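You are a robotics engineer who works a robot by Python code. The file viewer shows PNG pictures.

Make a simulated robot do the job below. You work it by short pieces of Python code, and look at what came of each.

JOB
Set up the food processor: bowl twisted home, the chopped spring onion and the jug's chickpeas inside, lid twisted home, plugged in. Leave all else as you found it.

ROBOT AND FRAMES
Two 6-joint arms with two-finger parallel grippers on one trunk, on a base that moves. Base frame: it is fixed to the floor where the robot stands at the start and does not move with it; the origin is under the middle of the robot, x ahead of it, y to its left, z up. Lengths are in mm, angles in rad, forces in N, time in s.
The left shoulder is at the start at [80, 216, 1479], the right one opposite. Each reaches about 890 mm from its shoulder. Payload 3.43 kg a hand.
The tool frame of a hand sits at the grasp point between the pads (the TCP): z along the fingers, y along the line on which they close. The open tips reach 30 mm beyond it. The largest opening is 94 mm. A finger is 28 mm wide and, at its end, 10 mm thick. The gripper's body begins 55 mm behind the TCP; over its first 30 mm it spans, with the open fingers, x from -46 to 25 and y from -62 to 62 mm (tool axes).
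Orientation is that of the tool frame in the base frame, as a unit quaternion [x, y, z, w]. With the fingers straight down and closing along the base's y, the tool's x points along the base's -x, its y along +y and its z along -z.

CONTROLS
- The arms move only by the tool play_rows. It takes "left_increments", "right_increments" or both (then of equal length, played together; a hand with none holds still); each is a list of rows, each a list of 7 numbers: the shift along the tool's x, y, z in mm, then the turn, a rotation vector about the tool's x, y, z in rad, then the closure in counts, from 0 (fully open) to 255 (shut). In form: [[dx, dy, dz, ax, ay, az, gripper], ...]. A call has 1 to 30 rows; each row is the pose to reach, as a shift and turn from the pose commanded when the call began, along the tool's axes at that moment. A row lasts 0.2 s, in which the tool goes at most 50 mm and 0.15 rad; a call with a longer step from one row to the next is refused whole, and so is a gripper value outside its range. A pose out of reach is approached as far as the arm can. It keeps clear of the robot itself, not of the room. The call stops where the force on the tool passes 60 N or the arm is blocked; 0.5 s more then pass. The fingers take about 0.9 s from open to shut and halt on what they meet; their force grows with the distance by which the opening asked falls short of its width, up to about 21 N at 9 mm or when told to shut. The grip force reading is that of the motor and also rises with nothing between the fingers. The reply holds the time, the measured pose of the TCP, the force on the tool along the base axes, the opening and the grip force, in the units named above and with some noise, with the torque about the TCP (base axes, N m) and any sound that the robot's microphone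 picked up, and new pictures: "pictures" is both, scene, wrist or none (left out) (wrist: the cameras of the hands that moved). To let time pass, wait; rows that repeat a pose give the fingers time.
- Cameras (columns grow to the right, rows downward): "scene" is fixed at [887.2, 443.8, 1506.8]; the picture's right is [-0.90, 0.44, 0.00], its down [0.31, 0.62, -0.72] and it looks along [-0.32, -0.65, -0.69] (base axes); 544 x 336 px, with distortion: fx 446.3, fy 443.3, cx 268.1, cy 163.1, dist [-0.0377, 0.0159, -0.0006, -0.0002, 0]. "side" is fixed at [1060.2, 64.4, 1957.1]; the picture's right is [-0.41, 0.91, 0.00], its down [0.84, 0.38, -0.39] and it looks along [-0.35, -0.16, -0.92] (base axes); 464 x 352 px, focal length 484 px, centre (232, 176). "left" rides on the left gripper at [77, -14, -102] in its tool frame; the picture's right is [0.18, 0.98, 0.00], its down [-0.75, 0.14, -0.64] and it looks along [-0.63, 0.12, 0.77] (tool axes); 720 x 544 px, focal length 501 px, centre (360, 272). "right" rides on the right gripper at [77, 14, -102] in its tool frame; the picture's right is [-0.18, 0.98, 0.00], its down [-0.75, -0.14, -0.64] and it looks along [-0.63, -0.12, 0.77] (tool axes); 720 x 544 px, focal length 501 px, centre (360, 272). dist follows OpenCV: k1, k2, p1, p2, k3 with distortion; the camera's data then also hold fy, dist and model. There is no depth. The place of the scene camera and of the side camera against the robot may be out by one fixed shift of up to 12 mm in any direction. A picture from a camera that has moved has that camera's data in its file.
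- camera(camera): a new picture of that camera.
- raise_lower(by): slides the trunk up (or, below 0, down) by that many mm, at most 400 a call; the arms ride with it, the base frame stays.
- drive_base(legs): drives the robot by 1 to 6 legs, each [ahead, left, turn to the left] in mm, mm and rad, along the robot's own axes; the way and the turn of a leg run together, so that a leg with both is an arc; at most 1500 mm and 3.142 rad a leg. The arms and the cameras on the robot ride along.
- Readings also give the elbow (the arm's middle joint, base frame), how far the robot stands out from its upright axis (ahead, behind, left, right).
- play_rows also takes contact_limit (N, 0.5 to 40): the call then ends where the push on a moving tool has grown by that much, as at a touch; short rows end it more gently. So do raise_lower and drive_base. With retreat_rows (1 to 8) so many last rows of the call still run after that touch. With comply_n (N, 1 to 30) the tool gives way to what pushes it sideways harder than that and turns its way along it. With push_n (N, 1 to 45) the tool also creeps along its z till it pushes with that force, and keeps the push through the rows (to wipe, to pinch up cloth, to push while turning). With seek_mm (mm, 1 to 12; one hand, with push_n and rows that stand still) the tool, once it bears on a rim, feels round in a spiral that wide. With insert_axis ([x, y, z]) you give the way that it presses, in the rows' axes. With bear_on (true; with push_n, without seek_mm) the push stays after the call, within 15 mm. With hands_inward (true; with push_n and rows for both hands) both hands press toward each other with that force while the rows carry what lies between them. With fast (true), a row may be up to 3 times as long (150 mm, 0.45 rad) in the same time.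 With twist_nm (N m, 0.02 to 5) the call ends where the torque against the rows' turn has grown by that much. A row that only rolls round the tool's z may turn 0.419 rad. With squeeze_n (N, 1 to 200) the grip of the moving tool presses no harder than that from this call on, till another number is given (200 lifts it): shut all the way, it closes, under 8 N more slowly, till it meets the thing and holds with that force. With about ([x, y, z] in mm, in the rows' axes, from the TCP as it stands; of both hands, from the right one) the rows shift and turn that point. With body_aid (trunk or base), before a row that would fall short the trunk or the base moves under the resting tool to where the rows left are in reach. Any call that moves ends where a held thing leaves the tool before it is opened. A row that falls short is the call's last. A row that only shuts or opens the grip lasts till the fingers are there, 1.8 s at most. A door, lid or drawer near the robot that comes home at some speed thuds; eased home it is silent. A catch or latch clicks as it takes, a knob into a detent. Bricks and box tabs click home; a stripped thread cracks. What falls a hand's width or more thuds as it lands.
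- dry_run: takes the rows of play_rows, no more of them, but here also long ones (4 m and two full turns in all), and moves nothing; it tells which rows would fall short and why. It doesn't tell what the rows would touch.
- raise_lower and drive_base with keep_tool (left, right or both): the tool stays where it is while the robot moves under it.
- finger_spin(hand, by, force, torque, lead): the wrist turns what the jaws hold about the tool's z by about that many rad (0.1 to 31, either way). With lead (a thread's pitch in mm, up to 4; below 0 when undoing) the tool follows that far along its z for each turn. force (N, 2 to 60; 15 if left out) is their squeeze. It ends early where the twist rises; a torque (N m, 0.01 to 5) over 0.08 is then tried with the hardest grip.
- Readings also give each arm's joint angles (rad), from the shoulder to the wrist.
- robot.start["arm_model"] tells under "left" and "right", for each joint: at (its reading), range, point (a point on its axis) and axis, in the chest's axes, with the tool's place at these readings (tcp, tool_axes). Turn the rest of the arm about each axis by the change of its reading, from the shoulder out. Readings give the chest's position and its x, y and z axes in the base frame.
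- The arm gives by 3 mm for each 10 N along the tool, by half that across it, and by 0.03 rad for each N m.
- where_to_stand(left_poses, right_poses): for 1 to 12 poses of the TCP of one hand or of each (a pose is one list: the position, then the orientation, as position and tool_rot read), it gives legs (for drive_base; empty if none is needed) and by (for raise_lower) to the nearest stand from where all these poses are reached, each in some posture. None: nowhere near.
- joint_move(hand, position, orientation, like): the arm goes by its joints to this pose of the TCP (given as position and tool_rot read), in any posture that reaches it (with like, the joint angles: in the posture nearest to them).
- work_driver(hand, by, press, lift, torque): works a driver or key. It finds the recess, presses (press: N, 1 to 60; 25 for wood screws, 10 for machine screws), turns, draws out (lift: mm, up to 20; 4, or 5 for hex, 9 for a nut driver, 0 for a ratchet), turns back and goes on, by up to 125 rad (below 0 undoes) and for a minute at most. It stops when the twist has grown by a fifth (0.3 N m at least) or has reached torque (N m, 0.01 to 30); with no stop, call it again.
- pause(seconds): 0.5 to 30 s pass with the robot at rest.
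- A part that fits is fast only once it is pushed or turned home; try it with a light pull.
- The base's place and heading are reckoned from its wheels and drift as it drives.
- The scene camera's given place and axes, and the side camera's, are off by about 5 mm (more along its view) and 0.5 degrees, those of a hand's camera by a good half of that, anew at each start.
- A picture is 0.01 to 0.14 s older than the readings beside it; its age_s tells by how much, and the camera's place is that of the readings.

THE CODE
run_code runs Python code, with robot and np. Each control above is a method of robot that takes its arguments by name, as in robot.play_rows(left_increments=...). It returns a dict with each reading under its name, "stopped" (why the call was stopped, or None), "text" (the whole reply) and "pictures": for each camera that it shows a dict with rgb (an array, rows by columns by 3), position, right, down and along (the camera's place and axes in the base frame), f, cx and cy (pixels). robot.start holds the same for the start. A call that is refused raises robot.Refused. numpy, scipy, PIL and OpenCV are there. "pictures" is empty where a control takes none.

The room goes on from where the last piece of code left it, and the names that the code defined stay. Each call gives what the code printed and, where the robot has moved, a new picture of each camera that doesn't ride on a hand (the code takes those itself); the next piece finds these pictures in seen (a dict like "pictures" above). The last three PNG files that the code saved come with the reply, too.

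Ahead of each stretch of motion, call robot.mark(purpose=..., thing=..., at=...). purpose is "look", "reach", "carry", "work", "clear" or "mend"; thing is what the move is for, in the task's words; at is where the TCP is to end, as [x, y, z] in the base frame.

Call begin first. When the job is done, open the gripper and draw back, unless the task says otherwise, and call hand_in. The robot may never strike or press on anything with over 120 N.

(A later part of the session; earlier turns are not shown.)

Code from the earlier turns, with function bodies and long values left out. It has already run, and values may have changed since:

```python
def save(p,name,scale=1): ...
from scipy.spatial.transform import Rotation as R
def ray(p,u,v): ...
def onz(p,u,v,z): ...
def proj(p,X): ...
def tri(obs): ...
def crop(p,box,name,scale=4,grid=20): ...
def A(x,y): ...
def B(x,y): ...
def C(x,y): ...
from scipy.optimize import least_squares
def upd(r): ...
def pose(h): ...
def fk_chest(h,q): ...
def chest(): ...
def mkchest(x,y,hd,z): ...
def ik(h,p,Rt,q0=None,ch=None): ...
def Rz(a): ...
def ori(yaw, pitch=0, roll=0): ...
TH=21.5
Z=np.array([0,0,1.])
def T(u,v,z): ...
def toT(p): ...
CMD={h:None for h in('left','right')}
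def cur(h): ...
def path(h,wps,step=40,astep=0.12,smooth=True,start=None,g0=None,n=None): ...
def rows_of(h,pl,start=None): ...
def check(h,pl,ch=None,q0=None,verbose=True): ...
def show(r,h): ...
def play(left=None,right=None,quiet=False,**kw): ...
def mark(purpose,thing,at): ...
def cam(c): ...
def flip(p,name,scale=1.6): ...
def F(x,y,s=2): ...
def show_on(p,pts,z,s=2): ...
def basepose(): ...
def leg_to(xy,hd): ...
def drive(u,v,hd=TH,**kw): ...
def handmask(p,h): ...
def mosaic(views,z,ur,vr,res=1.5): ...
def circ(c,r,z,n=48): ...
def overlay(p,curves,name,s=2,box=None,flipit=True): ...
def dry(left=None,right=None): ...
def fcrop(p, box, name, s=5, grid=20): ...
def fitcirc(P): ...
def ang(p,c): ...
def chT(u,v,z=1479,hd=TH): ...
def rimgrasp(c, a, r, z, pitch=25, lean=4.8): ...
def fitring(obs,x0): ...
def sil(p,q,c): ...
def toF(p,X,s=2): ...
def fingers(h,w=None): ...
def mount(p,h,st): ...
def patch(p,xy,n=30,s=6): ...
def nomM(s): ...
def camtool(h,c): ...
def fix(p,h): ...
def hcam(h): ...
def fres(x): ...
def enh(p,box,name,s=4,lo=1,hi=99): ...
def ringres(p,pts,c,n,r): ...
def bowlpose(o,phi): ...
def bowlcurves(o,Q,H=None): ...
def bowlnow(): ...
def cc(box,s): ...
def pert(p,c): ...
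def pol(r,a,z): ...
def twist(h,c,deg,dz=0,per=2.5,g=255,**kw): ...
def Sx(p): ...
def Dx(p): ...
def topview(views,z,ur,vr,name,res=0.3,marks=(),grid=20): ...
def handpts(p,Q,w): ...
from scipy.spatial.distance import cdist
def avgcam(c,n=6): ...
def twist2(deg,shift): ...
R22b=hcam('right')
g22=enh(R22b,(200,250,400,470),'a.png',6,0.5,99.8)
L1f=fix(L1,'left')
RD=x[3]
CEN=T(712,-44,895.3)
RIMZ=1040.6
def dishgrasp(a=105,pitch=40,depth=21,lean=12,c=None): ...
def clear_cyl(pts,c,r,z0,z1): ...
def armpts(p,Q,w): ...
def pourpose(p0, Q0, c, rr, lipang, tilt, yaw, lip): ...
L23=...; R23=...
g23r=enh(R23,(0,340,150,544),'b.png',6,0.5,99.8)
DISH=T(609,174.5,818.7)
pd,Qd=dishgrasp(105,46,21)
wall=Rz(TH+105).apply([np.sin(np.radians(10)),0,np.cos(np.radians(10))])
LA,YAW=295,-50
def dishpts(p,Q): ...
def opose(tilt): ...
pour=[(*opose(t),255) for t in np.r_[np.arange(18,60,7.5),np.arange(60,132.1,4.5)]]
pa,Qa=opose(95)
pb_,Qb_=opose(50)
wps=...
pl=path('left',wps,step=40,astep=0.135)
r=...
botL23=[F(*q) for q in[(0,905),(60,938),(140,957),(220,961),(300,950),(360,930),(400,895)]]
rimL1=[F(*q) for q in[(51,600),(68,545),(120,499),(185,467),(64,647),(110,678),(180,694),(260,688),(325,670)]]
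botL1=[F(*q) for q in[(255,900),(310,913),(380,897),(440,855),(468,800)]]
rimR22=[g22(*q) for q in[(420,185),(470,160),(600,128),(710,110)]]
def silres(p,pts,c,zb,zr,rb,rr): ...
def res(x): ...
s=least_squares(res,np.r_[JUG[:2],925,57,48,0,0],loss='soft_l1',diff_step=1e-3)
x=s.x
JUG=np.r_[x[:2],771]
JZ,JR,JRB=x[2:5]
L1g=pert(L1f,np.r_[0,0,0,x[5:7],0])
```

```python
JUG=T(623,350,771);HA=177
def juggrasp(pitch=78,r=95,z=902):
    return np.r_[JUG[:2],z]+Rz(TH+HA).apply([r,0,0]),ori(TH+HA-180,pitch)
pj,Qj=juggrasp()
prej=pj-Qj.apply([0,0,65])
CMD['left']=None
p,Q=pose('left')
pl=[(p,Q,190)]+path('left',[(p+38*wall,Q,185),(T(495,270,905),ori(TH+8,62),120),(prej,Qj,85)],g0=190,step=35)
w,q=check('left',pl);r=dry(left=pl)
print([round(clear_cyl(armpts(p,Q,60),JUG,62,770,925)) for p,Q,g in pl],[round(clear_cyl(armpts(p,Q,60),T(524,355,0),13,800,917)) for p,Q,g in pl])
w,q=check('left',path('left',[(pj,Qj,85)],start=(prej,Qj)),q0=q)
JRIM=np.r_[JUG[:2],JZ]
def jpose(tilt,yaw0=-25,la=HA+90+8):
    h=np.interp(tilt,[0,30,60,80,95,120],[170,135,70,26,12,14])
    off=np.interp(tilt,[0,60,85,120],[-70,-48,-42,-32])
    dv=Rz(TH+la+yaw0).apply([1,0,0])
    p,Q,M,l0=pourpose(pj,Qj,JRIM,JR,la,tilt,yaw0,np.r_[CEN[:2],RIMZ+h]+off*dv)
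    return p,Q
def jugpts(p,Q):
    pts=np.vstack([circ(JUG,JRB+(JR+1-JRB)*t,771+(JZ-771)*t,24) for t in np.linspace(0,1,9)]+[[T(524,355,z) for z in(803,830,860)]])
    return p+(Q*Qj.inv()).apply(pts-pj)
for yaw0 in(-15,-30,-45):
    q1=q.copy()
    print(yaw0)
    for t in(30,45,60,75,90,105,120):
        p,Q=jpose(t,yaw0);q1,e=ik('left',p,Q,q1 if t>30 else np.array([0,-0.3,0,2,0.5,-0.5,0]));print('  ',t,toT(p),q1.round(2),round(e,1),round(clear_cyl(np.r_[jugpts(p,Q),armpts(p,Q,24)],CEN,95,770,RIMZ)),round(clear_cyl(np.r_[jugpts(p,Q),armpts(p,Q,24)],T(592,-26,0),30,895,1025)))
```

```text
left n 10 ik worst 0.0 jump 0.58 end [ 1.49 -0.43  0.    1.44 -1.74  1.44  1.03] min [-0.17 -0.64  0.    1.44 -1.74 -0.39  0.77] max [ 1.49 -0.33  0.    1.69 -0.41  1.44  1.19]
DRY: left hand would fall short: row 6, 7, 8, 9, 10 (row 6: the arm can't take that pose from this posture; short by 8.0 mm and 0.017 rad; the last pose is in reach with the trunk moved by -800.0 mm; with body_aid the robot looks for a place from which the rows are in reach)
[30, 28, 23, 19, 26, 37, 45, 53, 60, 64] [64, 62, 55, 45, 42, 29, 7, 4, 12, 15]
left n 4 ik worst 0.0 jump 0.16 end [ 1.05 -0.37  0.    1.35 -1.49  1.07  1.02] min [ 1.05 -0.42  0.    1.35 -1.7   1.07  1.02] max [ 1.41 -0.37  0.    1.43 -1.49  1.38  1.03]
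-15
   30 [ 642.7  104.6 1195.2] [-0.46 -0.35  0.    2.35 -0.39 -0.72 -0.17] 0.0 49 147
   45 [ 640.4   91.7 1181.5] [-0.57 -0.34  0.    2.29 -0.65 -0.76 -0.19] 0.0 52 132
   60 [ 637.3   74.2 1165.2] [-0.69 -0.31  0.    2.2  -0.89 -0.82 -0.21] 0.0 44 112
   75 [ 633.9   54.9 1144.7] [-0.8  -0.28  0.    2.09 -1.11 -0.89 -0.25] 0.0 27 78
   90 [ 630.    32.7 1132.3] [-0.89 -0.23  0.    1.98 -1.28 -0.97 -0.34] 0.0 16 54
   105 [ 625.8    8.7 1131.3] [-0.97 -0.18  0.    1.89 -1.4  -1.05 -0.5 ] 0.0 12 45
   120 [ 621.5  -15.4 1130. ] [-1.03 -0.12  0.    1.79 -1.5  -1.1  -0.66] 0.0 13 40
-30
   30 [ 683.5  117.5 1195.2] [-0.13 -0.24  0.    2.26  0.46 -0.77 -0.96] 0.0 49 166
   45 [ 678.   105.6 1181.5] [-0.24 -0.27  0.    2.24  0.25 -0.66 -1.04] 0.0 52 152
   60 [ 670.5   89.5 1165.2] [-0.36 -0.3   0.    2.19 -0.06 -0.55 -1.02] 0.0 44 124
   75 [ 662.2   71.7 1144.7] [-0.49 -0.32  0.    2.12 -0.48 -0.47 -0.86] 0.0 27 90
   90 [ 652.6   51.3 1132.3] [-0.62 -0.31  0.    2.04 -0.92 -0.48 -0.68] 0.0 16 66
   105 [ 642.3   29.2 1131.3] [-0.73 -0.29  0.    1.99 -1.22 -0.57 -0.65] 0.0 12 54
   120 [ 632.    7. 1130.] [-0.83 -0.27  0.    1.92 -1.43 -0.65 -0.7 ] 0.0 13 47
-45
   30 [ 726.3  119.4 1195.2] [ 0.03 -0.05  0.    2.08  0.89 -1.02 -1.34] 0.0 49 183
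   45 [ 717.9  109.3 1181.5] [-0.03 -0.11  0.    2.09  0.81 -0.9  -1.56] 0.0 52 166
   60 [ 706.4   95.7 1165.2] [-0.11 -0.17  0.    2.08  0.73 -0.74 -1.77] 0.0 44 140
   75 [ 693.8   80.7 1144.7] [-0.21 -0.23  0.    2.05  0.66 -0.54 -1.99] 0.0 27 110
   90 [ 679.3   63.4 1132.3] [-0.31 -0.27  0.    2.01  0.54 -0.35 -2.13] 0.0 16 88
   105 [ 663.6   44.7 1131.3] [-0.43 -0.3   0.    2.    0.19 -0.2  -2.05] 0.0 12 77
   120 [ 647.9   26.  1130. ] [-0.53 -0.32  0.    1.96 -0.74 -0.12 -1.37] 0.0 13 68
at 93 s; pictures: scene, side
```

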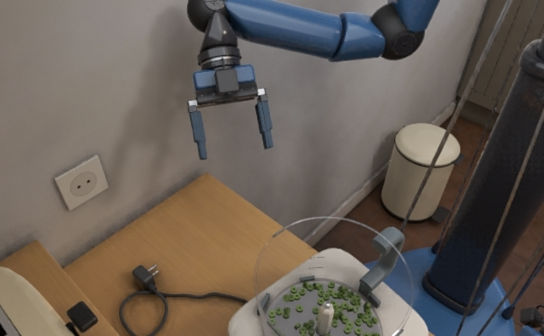

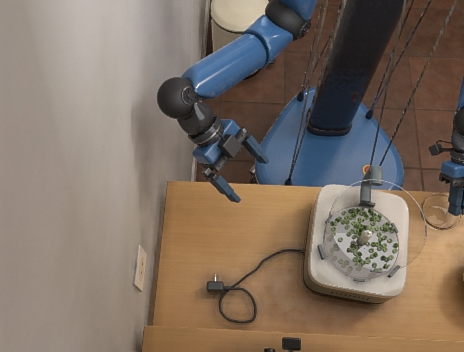

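```python
pj,Qj=juggrasp(66,97,909)
prej=pj-Qj.apply([0,0,42])+22*Z
p,Q=pose('left')
pl=[(p,Q,190)]+path('left',[(p+40*wall,Q,185),(T(535,250,925),ori(TH+2,42),160),(T(492,305,955),ori(TH-3,50),110),(prej,Qj,95)],g0=190,step=22,astep=0.1)
w,q=check('left',pl);r=dry(left=pl)
print([round(clear_cyl(armpts(p,Q,94-g*94/255),JUG,62,770,925)) for p,Q,g in pl],[round(clear_cyl(armpts(p,Q,94-g*94/255),T(524,355,0),13,800,917)) for p,Q,g in pl])
w,q=check('left',path('left',[(pj,Qj,85)],start=(prej,Qj)),q0=q)
for yaw0 in(-15,-25,-35):
    q1=q.copy()
    print(yaw0)
    for t in(30,45,60,75,90,105,120):
        p,Q=jpose(t,yaw0);q1,e=ik('left',p,Q,q1 if t>30 else np.array([0,-0.3,0,2,0.5,-0.5,0]));print('  ',t,toT(p),q1.round(2),round(e,1),round(clear_cyl(np.r_[jugpts(p,Q),armpts(p,Q,24)],CEN,95,770,RIMZ)),round(clear_cyl(np.r_[jugpts(p,Q),armpts(p,Q,24)],T(592,-26,0),30,895,1025)))
```

```text
left n 15 ik worst 0.0 jump 0.35 end [ 1.22 -0.52  0.    1.76  1.24 -1.18 -1.78] min [-0.17 -0.65  0.    1.44 -0.52 -1.18 -1.78] max [ 1.22 -0.33  0.    1.99  1.24 -0.34  0.93]
DRY: left hand would fall short: row 9, 10, 11, 12, 13, 14, 15 (row 9: the arm would meet the robot's body; short by 6.0 mm and 0.017 rad; no clear posture reaches the last pose from here; it does with the base 100.0 mm ahead and 0.0 to the left; it does with the tool turned by [0.087, -0.244, 0.0] rad about the base axes; with body_aid the robot looks for a place from which the rows are in reach)
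[42, 42, 40, 37, 33, 30, 29, 27, 26, 29, 37, 42, 45, 46, 47] [64, 62, 59, 55, 52, 55, 56, 50, 37, 22, 10, 7, 12, 7, 6]
left n 2 ik worst 0.0 jump 0.13 end [ 0.98 -0.44  0.    1.58  1.35 -0.94 -1.81] min [ 0.98 -0.48  0.    1.58  1.29 -1.06 -1.81] max [ 1.1  -0.44  0.    1.68  1.35 -0.94 -1.79]
-15
   30 [ 640.2  101.8 1201.4] [-0.55 -0.24  0.    2.4  -0.48 -1.11 -0.14] 0.0 49 147
   45 [ 637.6   87.4 1186.7] [-0.69 -0.23  0.    2.31 -0.74 -1.14 -0.17] 0.0 52 139
   60 [ 634.3   68.7 1169. ] [-0.81 -0.2   0.    2.19 -0.98 -1.17 -0.2 ] 0.0 44 113
   75 [ 630.8   48.7 1146.8] [-0.91 -0.17  0.    2.03 -1.19 -1.21 -0.23] 0.0 27 80
   90 [ 626.8   26.2 1132.6] [-0.99 -0.12  0.    1.87 -1.37 -1.26 -0.29] 0.0 16 52
   105 [ 622.6    2.3 1129.7] [-1.04 -0.06  0.    1.73 -1.53 -1.31 -0.4 ] 0.0 12 39
   120 [ 618.5  -21.2 1126.7] [-1.08 -0.01  0.    1.6  -1.66 -1.33 -0.53] 0.0 13 31
-25
   30 [ 666.6  112.  1201.4] [-0.34 -0.21  0.    2.38 -0.09 -1.02 -0.5 ] 0.0 49 160
   45 [ 661.6   98.3 1186.7] [-0.48 -0.24  0.    2.32 -0.39 -0.96 -0.49] 0.0 52 149
   60 [ 655.1   80.5 1169. ] [-0.63 -0.25  0.    2.22 -0.71 -0.92 -0.44] 0.0 44 122
   75 [ 648.1   61.4 1146.8] [-0.76 -0.24  0.    2.09 -1.03 -0.92 -0.37] 0.0 27 82
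   90 [ 640.3   39.9 1132.6] [-0.86 -0.21  0.    1.96 -1.29 -0.97 -0.36] 0.0 16 53
   105 [ 632.    17.1 1129.7] [-0.95 -0.17  0.    1.84 -1.49 -1.04 -0.42] 0.0 12 39
   120 [ 623.9   -5.3 1126.7] [-1.01 -0.13  0.    1.73 -1.67 -1.08 -0.51] 0.0 13 31
-35
   30 [ 694.4  117.6 1201.4] [-0.16 -0.13  0.    2.3   0.28 -1.06 -0.83] 0.0 49 172
   45 [ 687.   104.9 1186.7] [-0.29 -0.19  0.    2.28  0.03 -0.9  -0.88] 0.0 52 159
   60 [ 677.6   88.5 1169. ] [-0.43 -0.24  0.    2.22 -0.3  -0.76 -0.84] 0.0 44 129
   75 [ 667.4   70.8 1146.8] [-0.57 -0.27  0.    2.12 -0.71 -0.65 -0.68] 0.0 27 89
   90 [ 656.    51.1 1132.6] [-0.7  -0.27  0.    2.01 -1.13 -0.66 -0.51] 0.0 16 61
   105 [ 643.8   30.1 1129.7] [-0.8  -0.25  0.    1.91 -1.44 -0.72 -0.45] 0.0 12 46
   120 [ 631.9    9.4 1126.7] [-0.88 -0.23  0.    1.81 -1.69 -0.78 -0.46] 0.0 13 37
at 93 s; pictures: scene, side
```

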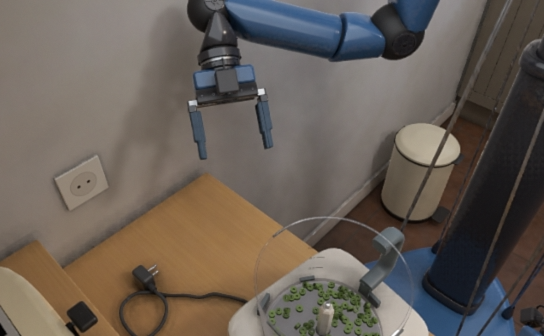

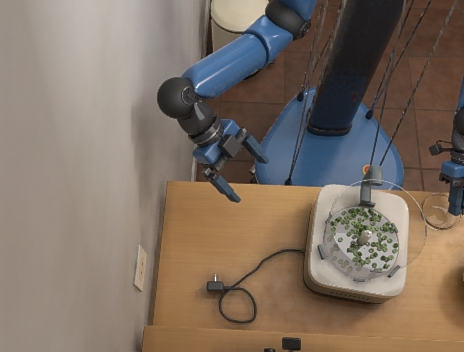

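```python
def jugrim(a=97,pitch=28,depth=44,lean=5.4):
    rad=Rz(TH+a).apply([1,0,0]);fw=Rz(TH+a-90).apply([1,0,0]);p_=np.radians(pitch)
    Q=Rz(TH+a-90)*R.from_euler('x',-lean,degrees=True)*ori(0,pitch)
    back=depth*np.tan(p_);front=28*np.cos(p_)
    A_=JRIM+rad*(JR-4.5-depth*np.tan(np.radians(lean)))+fw*(back-front)/2-depth*Z
    return A_-Q.apply([14,0,30]),Q
def jpose(tilt,yaw0=-45,la=277):
    h=np.interp(tilt,[0,30,50,65,80,95,120],[70,72,66,50,26,12,14])
    off=np.interp(tilt,[0,30,50,65,85,120],[-150,-85,-60,-48,-42,-32])
    dv=Rz(TH+la+yaw0).apply([1,0,0])
    p,Q,M,l0=pourpose(pj,Qj,JRIM,JR,la,tilt,yaw0,np.r_[CEN[:2],RIMZ+h]+off*dv)
    return p,Q
for pitch in(22,32):
  pj,Qj=jugrim(97,pitch);print('pitch',pitch,toT(pj),ik('left',pj,Qj,np.array([0.5,0,0,1.5,0,-1,0]))[0].round(2))
  for yaw0 in(-35,-50):
    print(yaw0)
    for t in(15,30,45,60,75,90,105,120):
        p,Q=jpose(t,yaw0);q1,e=ik('left',p,Q,q1 if t>15 else np.array([0,0.3,0,1.7,0,-1.5,0]));print('  ',t,toT(p),q1.round(2),round(e,1),round(clear_cyl(np.r_[jugpts(p,Q),armpts(p,Q,12)],CEN,95,770,RIMZ)),round(clear_cyl(np.r_[jugpts(p,Q),armpts(p,Q,12)],T(592,-26,0),30,895,1025)),round(cdist(armpts(p,Q,8),armpts(*pose('right'),94)).min()))
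```

```text
pitch 22 [613.8 405.6 911.6] [ 0.56 -0.06  0.    1.63  0.25 -1.26 -0.46]
-35
   15 [ 820.   164.1 1131.5] [-0.14  0.46  0.    1.64 -0.01 -1.67 -0.39] 0.0 45 176 436
   30 [ 800.4  127.3 1162. ] [-0.32  0.42  0.    1.76 -0.32 -1.69 -0.38] 0.0 34 156 392
   45 [ 783.9   96.3 1183.8] [-0.49  0.39  0.    1.78 -0.63 -1.66 -0.38] 0.0 34 141 346
   60 [ 766.6   63.6 1192.7] [-0.64  0.37  0.    1.71 -0.93 -1.61 -0.34] 0.0 32 124 279
   75 [ 750.4   33.3 1185.8] [-0.76  0.36  0.    1.57 -1.21 -1.56 -0.24] 0.0 25 106 203
   90 [ 734.2    2.7 1175.4] [-0.85  0.38  0.    1.36 -1.48 -1.56 -0.13] 0.0 16 92 135
   105 [ 717.6  -28.4 1170.3] [-0.92  0.43  0.    1.11 -1.73 -1.61 -0.03] 0.0 12 72 80
   120 [ 701.7  -58.3 1162.4] [-0.95  0.52  0.    0.77 -1.95 -1.71  0.07] 0.0 13 50 46
-50
   15 [ 870.2  129.1 1131.5] [-0.15  0.61  0.    1.37  0.09 -1.57 -0.62] 0.0 45 194 435
   30 [ 841.8   98.6 1162. ] [-0.3   0.5   0.    1.61 -0.18 -1.57 -0.59] 0.0 34 170 390
   45 [ 817.8   72.9 1183.8] [-0.45  0.42  0.    1.73 -0.47 -1.51 -0.58] 0.0 34 154 350
   60 [ 792.6   45.8 1192.7] [-0.6   0.35  0.    1.75 -0.77 -1.42 -0.52] 0.0 32 136 299
   75 [ 769.1   20.7 1185.8] [-0.72  0.29  0.    1.67 -1.08 -1.32 -0.39] 0.0 25 119 233
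   90 [ 745.5   -4.6 1175.4] [-0.83  0.26  0.    1.53 -1.41 -1.28 -0.22] 0.0 16 98 171
   105 [ 721.5  -30.4 1170.3] [-0.9   0.27  0.    1.34 -1.72 -1.32 -0.07] 0.0 12 67 129
   120 [ 698.4  -55.2 1162.4] [-0.94  0.31  0.    1.11 -2.   -1.42  0.06] 0.0 13 39 106
pitch 32 [614.  405.6 911.4] [ 0.6  -0.13  0.    1.65  0.37 -1.08 -0.56]
-35
   15 [ 820.2  164.  1131.3] [-0.11  0.37  0.    1.72  0.07 -1.51 -0.42] 0.0 45 176 436
   30 [ 800.7  127.3 1161.9] [-0.29  0.33  0.    1.85 -0.24 -1.52 -0.4 ] 0.0 34 156 392
   45 [ 784.1   96.3 1183.6] [-0.46  0.3   0.    1.88 -0.55 -1.49 -0.4 ] 0.0 34 141 348
   60 [ 766.8   63.7 1192.5] [-0.62  0.28  0.    1.82 -0.86 -1.44 -0.36] 0.0 32 124 297
   75 [ 750.7   33.4 1185.7] [-0.75  0.26  0.    1.69 -1.16 -1.39 -0.28] 0.0 25 106 225
   90 [ 734.4    2.8 1175.3] [-0.84  0.27  0.    1.5  -1.45 -1.38 -0.18] 0.0 16 92 161
   105 [ 717.9  -28.3 1170.4] [-0.91  0.31  0.    1.29 -1.71 -1.42 -0.1 ] 0.0 12 70 115
   120 [ 702.   -58.2 1162.5] [-0.95  0.37  0.    1.04 -1.95 -1.49 -0.04] 0.0 13 46 87
-50
   15 [ 870.3  128.9 1131.3] [-0.11  0.53  0.    1.46  0.21 -1.45 -0.66] 0.0 45 194 436
   30 [ 842.    98.5 1161.9] [-0.26  0.42  0.    1.69 -0.06 -1.43 -0.64] 0.0 34 170 392
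   45 [ 818.    72.8 1183.6] [-0.4   0.34  0.    1.81 -0.34 -1.36 -0.63] 0.0 34 154 355
   60 [ 792.8   45.8 1192.5] [-0.55  0.27  0.    1.84 -0.64 -1.25 -0.58] 0.0 32 136 307
   75 [ 769.4   20.7 1185.7] [-0.68  0.2   0.    1.77 -0.98 -1.14 -0.45] 0.0 25 119 259
   90 [ 745.8   -4.6 1175.3] [-0.79  0.17  0.    1.64 -1.34 -1.08 -0.27] 0.0 16 97 208
   105 [ 721.8  -30.4 1170.4] [-0.87  0.17  0.    1.49 -1.69 -1.11 -0.12] 0.0 12 69 168
   120 [ 698.7  -55.2 1162.5] [-0.92  0.2   0.    1.29 -2.   -1.2   0.01] 0.0 13 44 140
at 93 s; pictures: none, as the robot has not moved
```

```python
pj,Qj=jugrim(97,26,44)
prej=pj-Qj.apply([0,0,62])+22*Z+T(-12,0,0)
p,Q=pose('left')
pl=[(p,Q,190)]+path('left',[(p+45*wall,Q,185),(T(565,235,985),ori(TH+5,38),160),(T(560,340,1010),ori(TH+7,30),150),(prej,Qj,140)],g0=190,step=38)
w,q=check('left',pl);r=dry(left=pl)
print([round(clear_cyl(armpts(p,Q,94-g*94/255),JUG,62,770,925)) for p,Q,g in pl],[round(clear_cyl(armpts(p,Q,94-g*94/255),T(535,355,0),25,800,917)) for p,Q,g in pl])
if 'every row' in r['text']:
    mark('reach','jug',prej)
    r=play(left=pl)
    L28=hcam('left');overlay(L28,[circ(JUG,JR+1,JZ,100),circ(JUG,JRB,771,100),[pj]],'a.png',2)
```

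```text
left n 12 ik worst 0.0 jump 0.19 end [ 0.65 -0.18  0.    1.97  0.31 -1.44 -0.5 ] min [-0.17 -0.48  0.    1.44 -0.52 -1.44 -0.5 ] max [ 0.65 -0.18  0.    2.16  0.31 -0.34  0.93]
DRY: every row is in reach
[42, 41, 39, 35, 32, 40, 39, 42, 47, 44, 35, 33] [51, 49, 44, 56, 70, 75, 62, 52, 55, 52, 49, 48]
left t 96.3 stop: None | pos [383.5 591.5 988.1] T [573.6 409.8 988.1] z [ 0.429  0.126 -0.894] y [-0.473  0.875 -0.104] F [0.5, -0.1, -0.1] M [-0.01, -0.01, -0.02] w 41.7 g 0.0 q [0.672, -0.173, 0.0, 1.965, 0.318, -1.454, -0.517]
   left joints allow a turn about the tool's z of [2.443, -3.491]
  text: ["left joints allow a turn about the tool's z of: [2.443, -3.491]"]
at 96 s; pictures: scene, side, a.png
```

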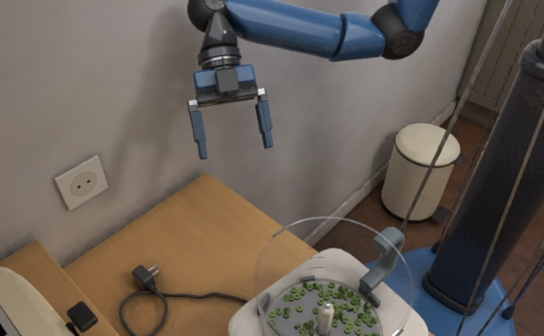

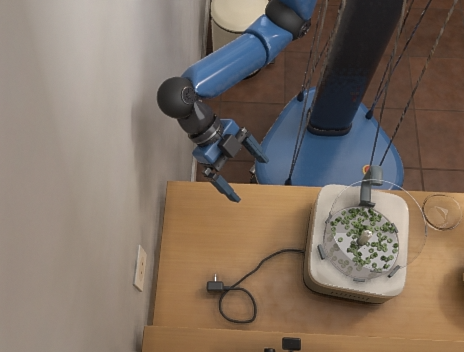

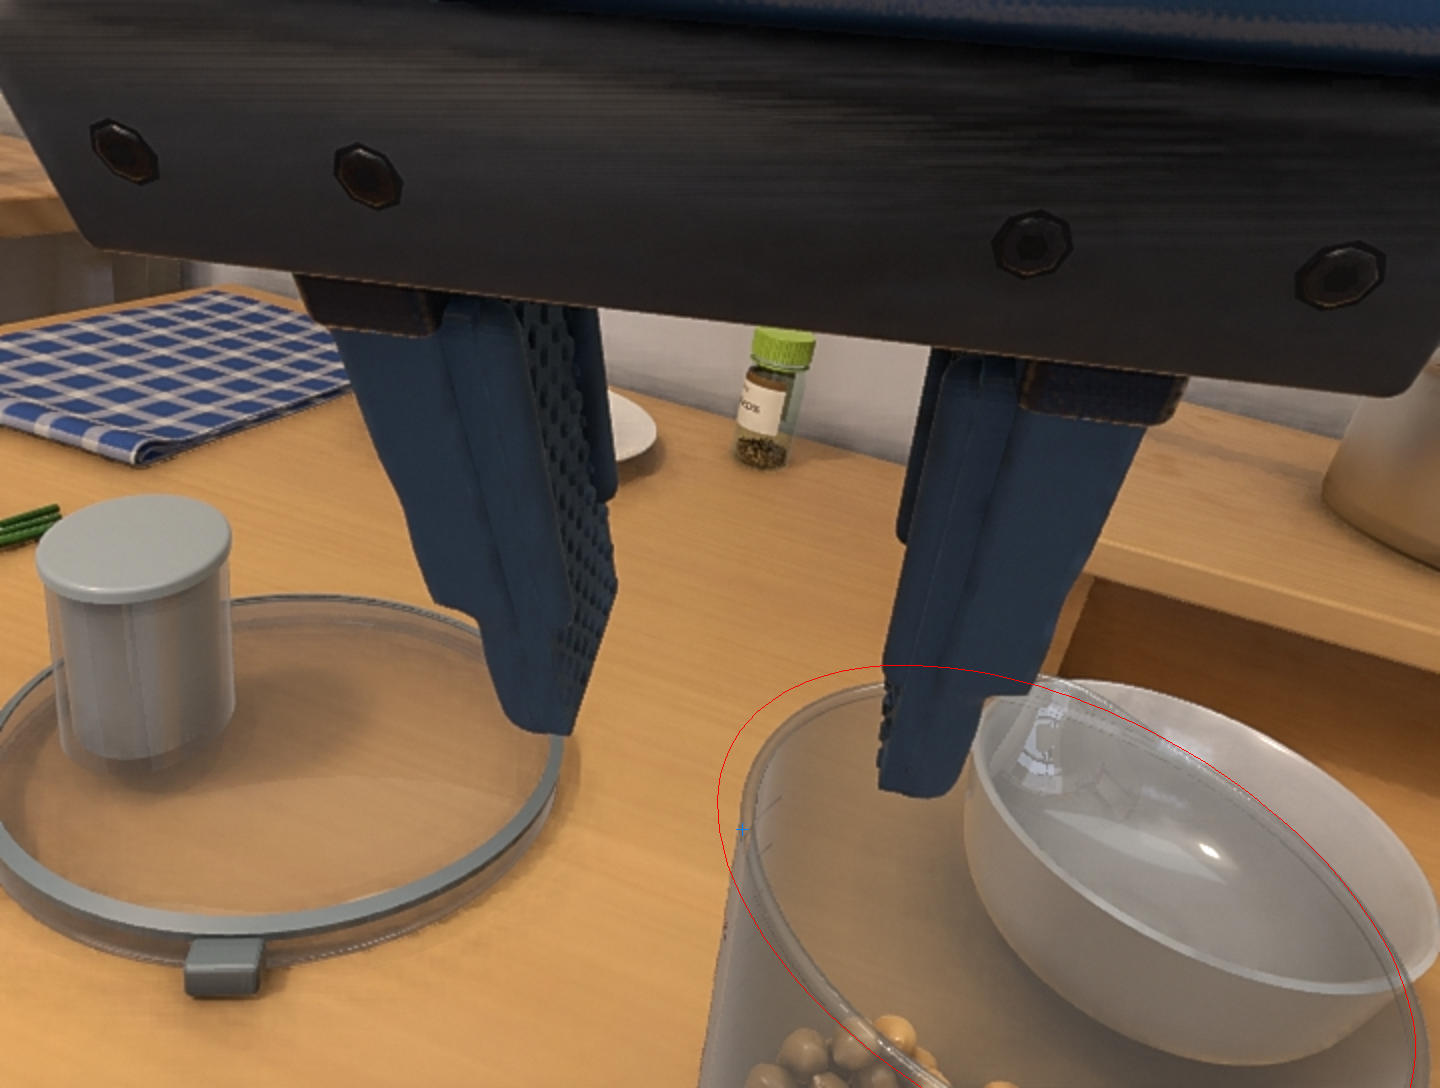

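```python
rim28=[F(*q) for q in[(742,810),(752,760),(790,715),(850,687),(1250,793),(1340,875),(1405,965),(1428,1050),(750,880),(790,960),(850,1032)]]
def res(x):
    c=np.r_[x[:2],0];zr,rr,rb=x[2:5];Lx=pert(L1f,np.r_[0,0,0,x[5:7],0]);zb=771
    out=ringres(L28,rim28,c+zr*Z,Z,rr+1.5)+ringres(L23,botL23,c+zb*Z,Z,rb-1)+ringres(Lx,rimL1,c+zr*Z,Z,rr+1.5)+ringres(R22b,rimR22,c+zr*Z,Z,rr+1.5)
    out+=silres(L23,[F(510,625),F(450,780),F(60,250),F(25,420)],c,zb,zr,rb,rr)+silres(L28,[F(725,920),F(700,1080)],c,zb,zr,rb,rr)
    return np.array(out+list(x[5:7]/6))
s=least_squares(res,np.r_[JUG[:2],923,60,48,0,0],loss='soft_l1',diff_step=1e-3);x=s.x;print(toT(x[:3]),x[3:5].round(1),toT(np.r_[x[5:7],0]),s.fun.round(1))
JUG=np.r_[x[:2],771];JZ,JR,JRB=x[2:5];JRIM=np.r_[JUG[:2],JZ]
lean=np.degrees(np.arctan((JR-JRB)/(JZ-771)));print(lean)
pj,Qj=jugrim(97,26,44,lean);print(toT(pj))
if np.linalg.norm(JUG-T(623,350,771))<8:
    pl=path('left',[(pj-Qj.apply([0,0,40])+8*Z,Qj,160),(pj,Qj,175)],step=24)+[(pj,Qj,255)]
    r=dry(left=pl)
    mark('reach','jug',pj)
    r=play(left=pl)
    L29=hcam('left');overlay(L29,[circ(JUG,JR+1.5,JZ,100),circ(JUG,JRB,771,100)],'a.png',2)
```

```text
[620.4 347.  922.7] [60.  44.3] [-0.4  3.3  0. ] [-2.9 -1.7 -1.5 -0.9  1.4  0.4  0.5 -0.9 -1.1 -0.2  0.6  0.4 -3.4 -6.  -7.1 -6.5 -0.4 10.1 -0.2  1.8  1.   0.2 -0.1 -1.  -0.1  0.7  2.   1.  -0.   0.3  0.  -0.8  4.7  4.   7.5  3.3  6.5 -0.3  0.5]
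5.931819886535987
[611.4 400.7 911.7]
DRY: every row is in reach
left t 98.7 stop: None | pos [421.5 598.2 911.2] T [611.4 402.1 911.2] z [ 0.43   0.122 -0.894] y [-0.478  0.871 -0.111] F [0.6, -0.4, 0.7] M [-0.03, 0.05, 0.07] w 10.5 g 20.8 q [0.579, -0.098, 0.0, 1.649, 0.307, -1.199, -0.496]
   left joints allow a turn about the tool's z of [2.443, -3.491]
  text: ["left joints allow a turn about the tool's z of: [2.443, -3.491]"]
at 99 s; pictures: scene, side, a.png
```

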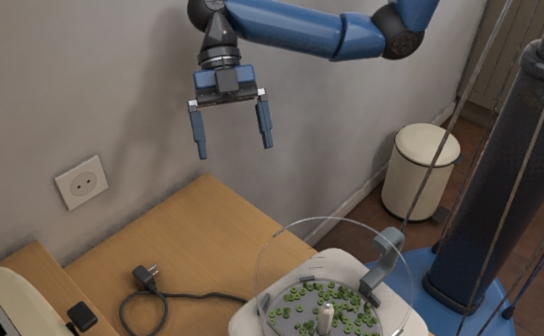

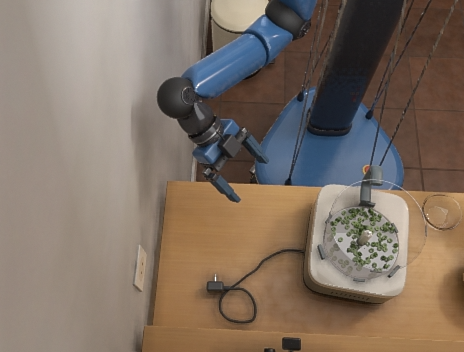

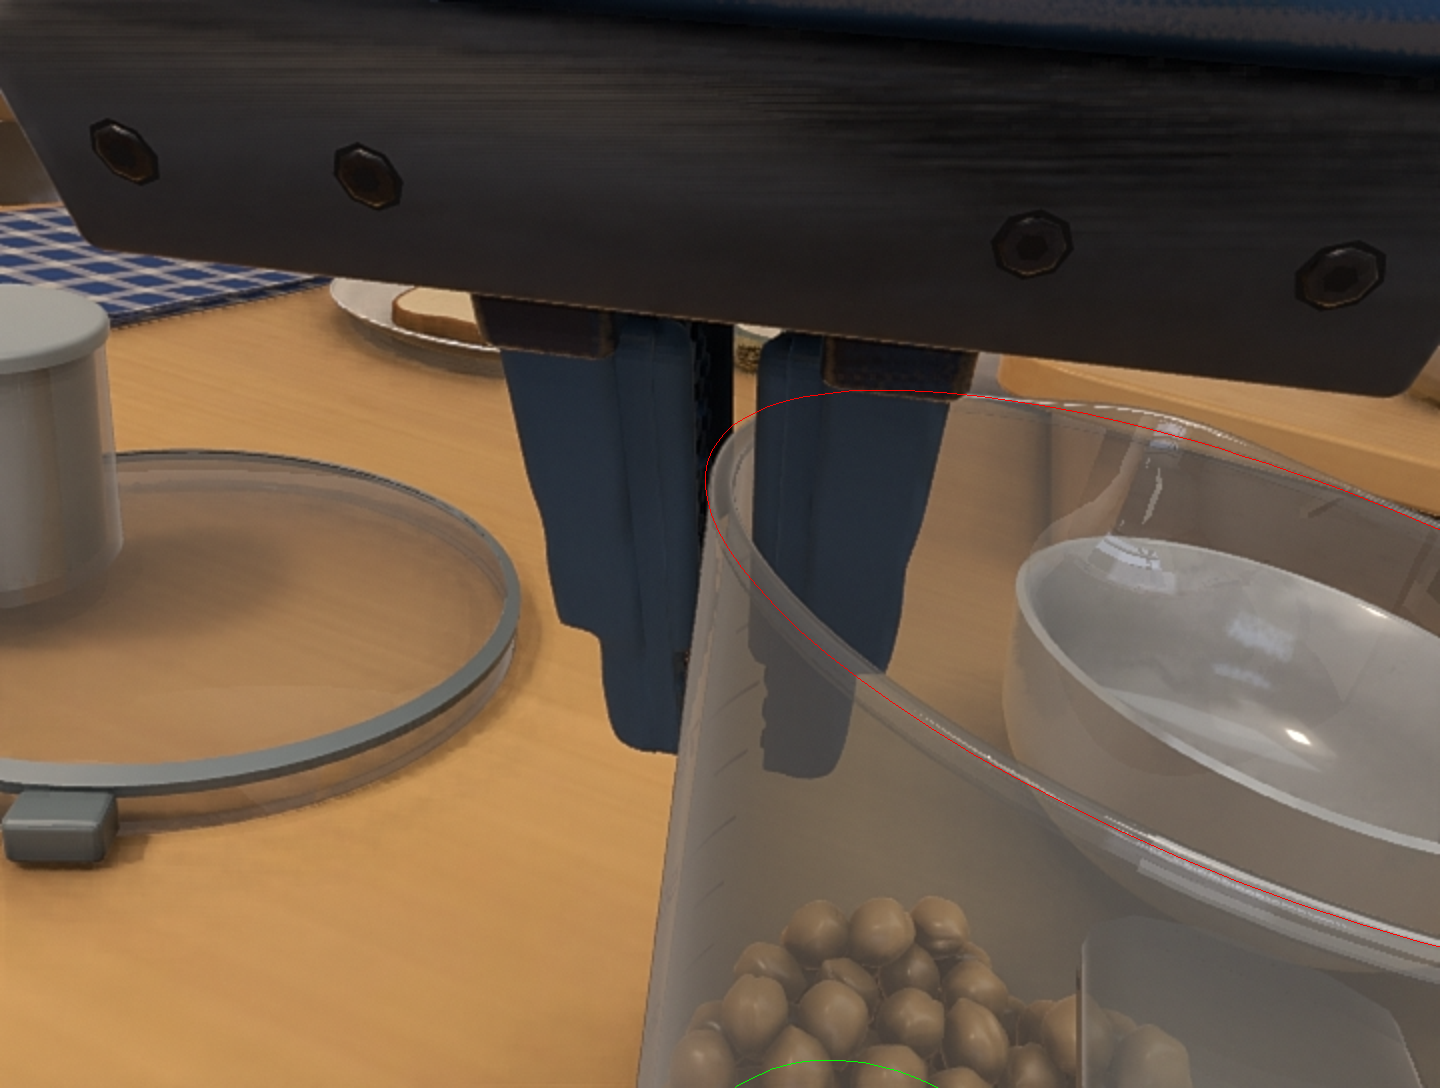

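```python
def jpose(tilt,la=277):
    h=np.interp(tilt,[0,30,50,65,80,95,125],[70,72,64,46,24,12,14])
    off=np.interp(tilt,[0,30,50,65,85,125],[-150,-85,-60,-50,-46,-38])
    yaw0=np.interp(tilt,[15,85],[-30,-52])
    dv=Rz(TH+la+yaw0).apply([1,0,0])
    p,Q,M,l0=pourpose(pj,Qj,JRIM,JR,la,tilt,yaw0,np.r_[CEN[:2],RIMZ+h]+off*dv)
    return p,Q
def jugpts(p,Q):
    pts=np.vstack([circ(JUG,JRB+2+(JR-JRB)*t,771+(JZ-771)*t,24) for t in np.linspace(0,1,9)]+[[JUG+T(-105,y,z-771) for z in(803,830,860,890,915) for y in(-8,16)],[JUG+T(75,-4,152)]])
    return p+(Q*Qj.inv()).apply(pts-pj)
wps=[(pj+60*Z,Qj,255),(pj+T(50,-60,185),Rz(-10)*Qj,255),(*jpose(18),255),(*jpose(32),255),(*jpose(45),255)]
pl=path('left',wps,step=32,astep=0.1)
w,q=check('left',pl)
print([round(clear_cyl(np.r_[jugpts(p,Q),armpts(p,Q,8)],CEN,95,770,RIMZ)) for p,Q,g in pl],[round(jugpts(p,Q)[:,2].min()) for p,Q,g in pl])
pour=[(*jpose(t),255) for t in np.r_[50,57,63,np.arange(68,104,2.6),np.arange(105,124,4)]]
check('left',pour,q0=q)
print([round(clear_cyl(np.r_[jugpts(p,Q),armpts(p,Q,8)],CEN,95,770,RIMZ)) for p,Q,g in pour],min(clear_cyl(np.r_[jugpts(p,Q),armpts(p,Q,8)],T(592,-26,0),30,895,1025) for p,Q,g in pour))
r=dry(left=pl[::3]+pour)
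if 'every row' in r['text']:
    mark('carry','jug',pl[-1][0])
    r=play(left=pl)
    L30=hcam('left');R30=hcam('right');p,Q=pose('left');cv=[p+(Q*Qj.inv()).apply(circ(JUG,JR+1.5,JZ,60)-pj),p+(Q*Qj.inv()).apply(circ(JUG,JRB+1,771,60)-pj),circ(CEN,93.4,RIMZ,100)]
    overlay(L30,cv,'a.png',1.5);overlay(R30,cv,'b.png',1.5)
```

```text
left n 21 ik worst 0.0 jump 0.09 end [-0.47  0.36  0.    1.8  -0.54 -1.55 -0.43] min [-0.47 -0.11  0.    1.7  -0.54 -1.73 -0.48] max [ 0.57  0.37  0.    2.08  0.3  -1.23 -0.28]
[245, 245, 239, 227, 212, 200, 188, 171, 149, 126, 105, 87, 69, 54, 43, 37, 34, 32, 31, 31, 32] [783, 809, 838, 864, 890, 916, 940, 954, 958, 960, 961, 964, 966, 969, 972, 977, 984, 991, 999, 1005, 1009]
left n 22 ik worst 0.0 jump 0.11 end [-0.91  0.24  0.    1.2  -2.03 -1.28  0.07] min [-0.91  0.2   0.    1.2  -2.03 -1.52 -0.45] max [-0.52  0.35  0.    1.8  -0.63 -1.16  0.07]
[32, 30, 28, 25, 24, 23, 22, 21, 19, 19, 17, 15, 13, 11, 10, 10, 11, 11, 11, 11, 12, 11] 35.88105698573713
DRY: every row is in reach
left t 103.5 stop: None | pos [ 704.8  374.8 1180.8] T [ 793.1   90.4 1180.8] z [ 0.539  0.468 -0.701] y [0.142 0.769 0.623] F [-0.6, 0.2, -3.8] M [-0.09, -0.01, 0.0] w 10.4 g 20.8 q [-0.457, 0.358, 0.0, 1.819, -0.532, -1.557, -0.44]
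   left joints allow a turn about the tool's z of [2.443, -3.316]
  text: ["left joints allow a turn about the tool's z of: [2.443, -3.316]"]
at 104 s; pictures: scene, side, a.png, b.png
```

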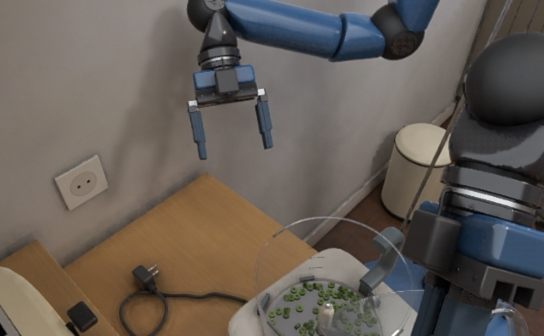

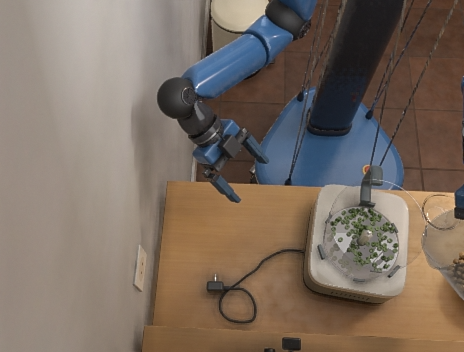

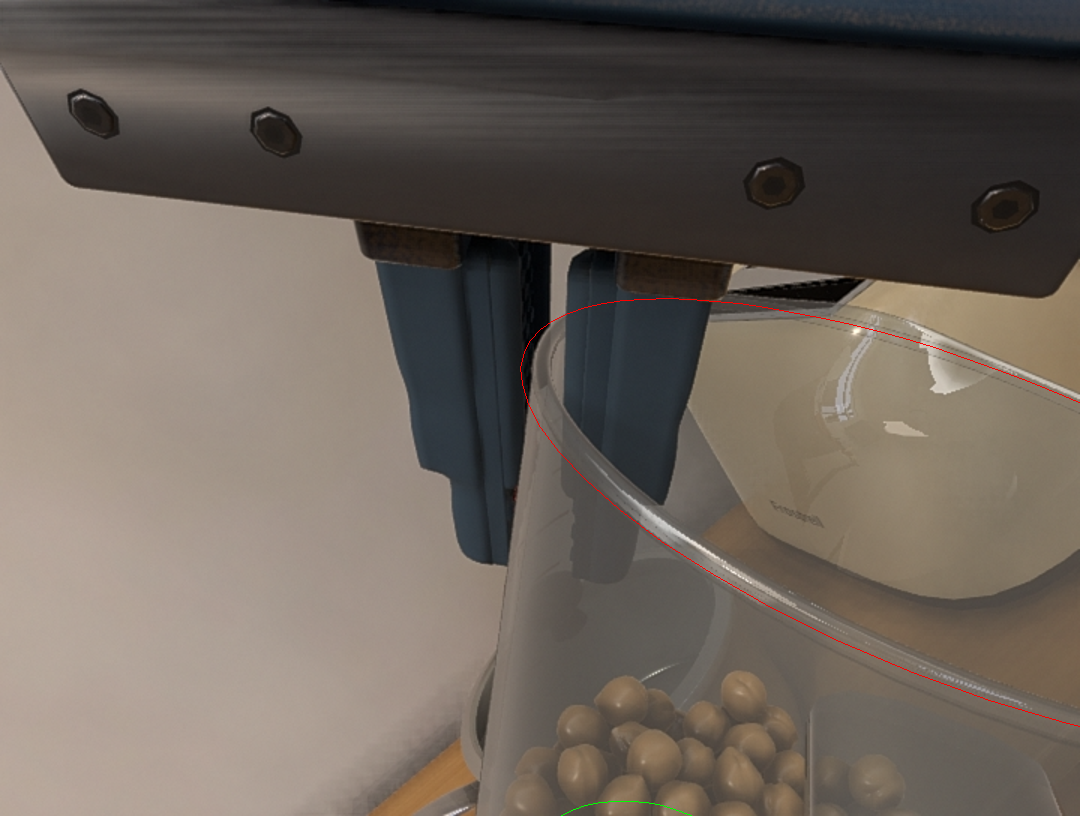

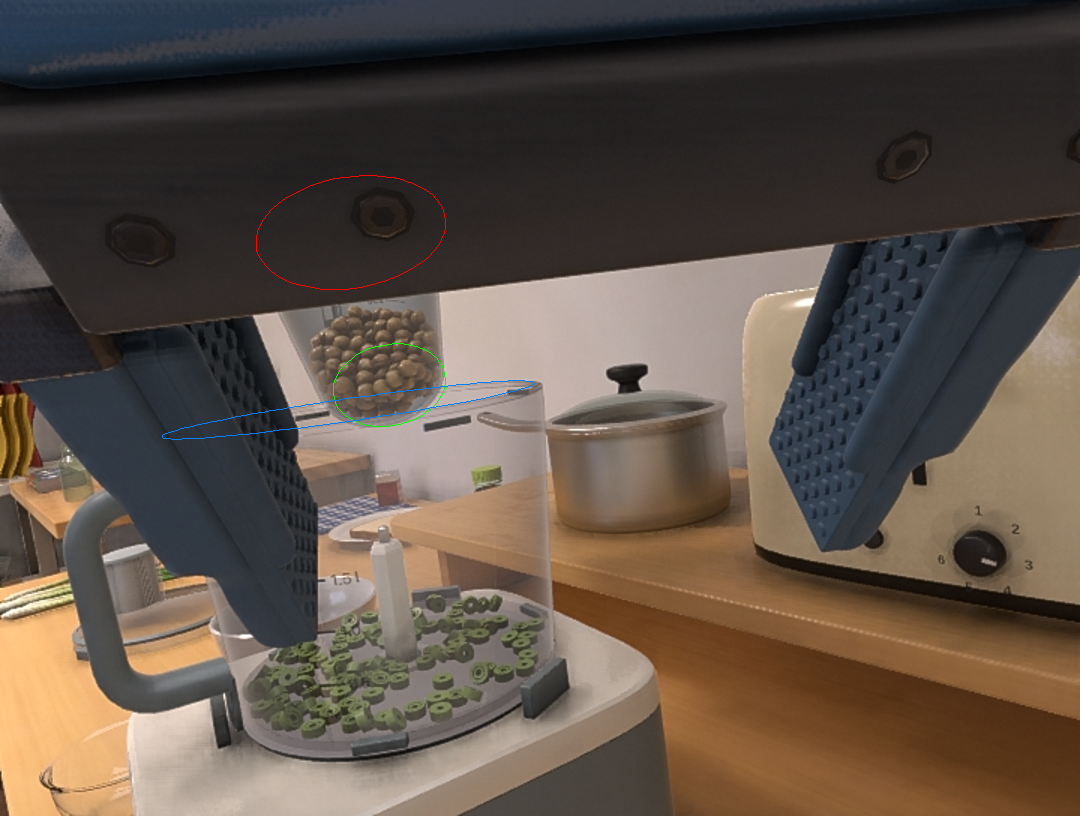

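```python
pour=[(p+3*Z,Q,g) for p,Q,g in pour]
r=dry(left=pour)
if 'every row' in r['text']:
    mark('work',"jug's chickpeas",pour[-1][0])
    r=play(left=pour+[pour[-1]]*3)
    L31=hcam('left');R31=hcam('right');flip(L31,'a.png',1.5);flip(R31,'b.png',2)
```

```text
DRY: every row is in reach
left t 109.5 stop: None | pos [ 671.1  214.8 1161.9] T [ 703.1  -46.1 1161.9] z [0.726 0.574 0.378] y [-0.17  -0.382  0.908] F [0.8, -0.1, -1.4] M [-0.14, 0.04, 0.0] w 10.4 g 21.2 q [-0.909, 0.227, 0.0, 1.234, -2.018, -1.271, 0.056]
   left_mean force [-0.04, 0.1, -1.52]
   right_mean force [-0.2, -0.37, 0.05]
   left joints allow a turn about the tool's z of [2.967, -2.967]
  text: ['left_mean force: [-0.04, 0.1, -1.52]', 'right_mean force: [-0.2, -0.37, 0.05]', "left joints allow a turn about the tool's z of: [2.967, -2.967]"]
at 110 s; pictures: scene, side, a.png, b.png
```

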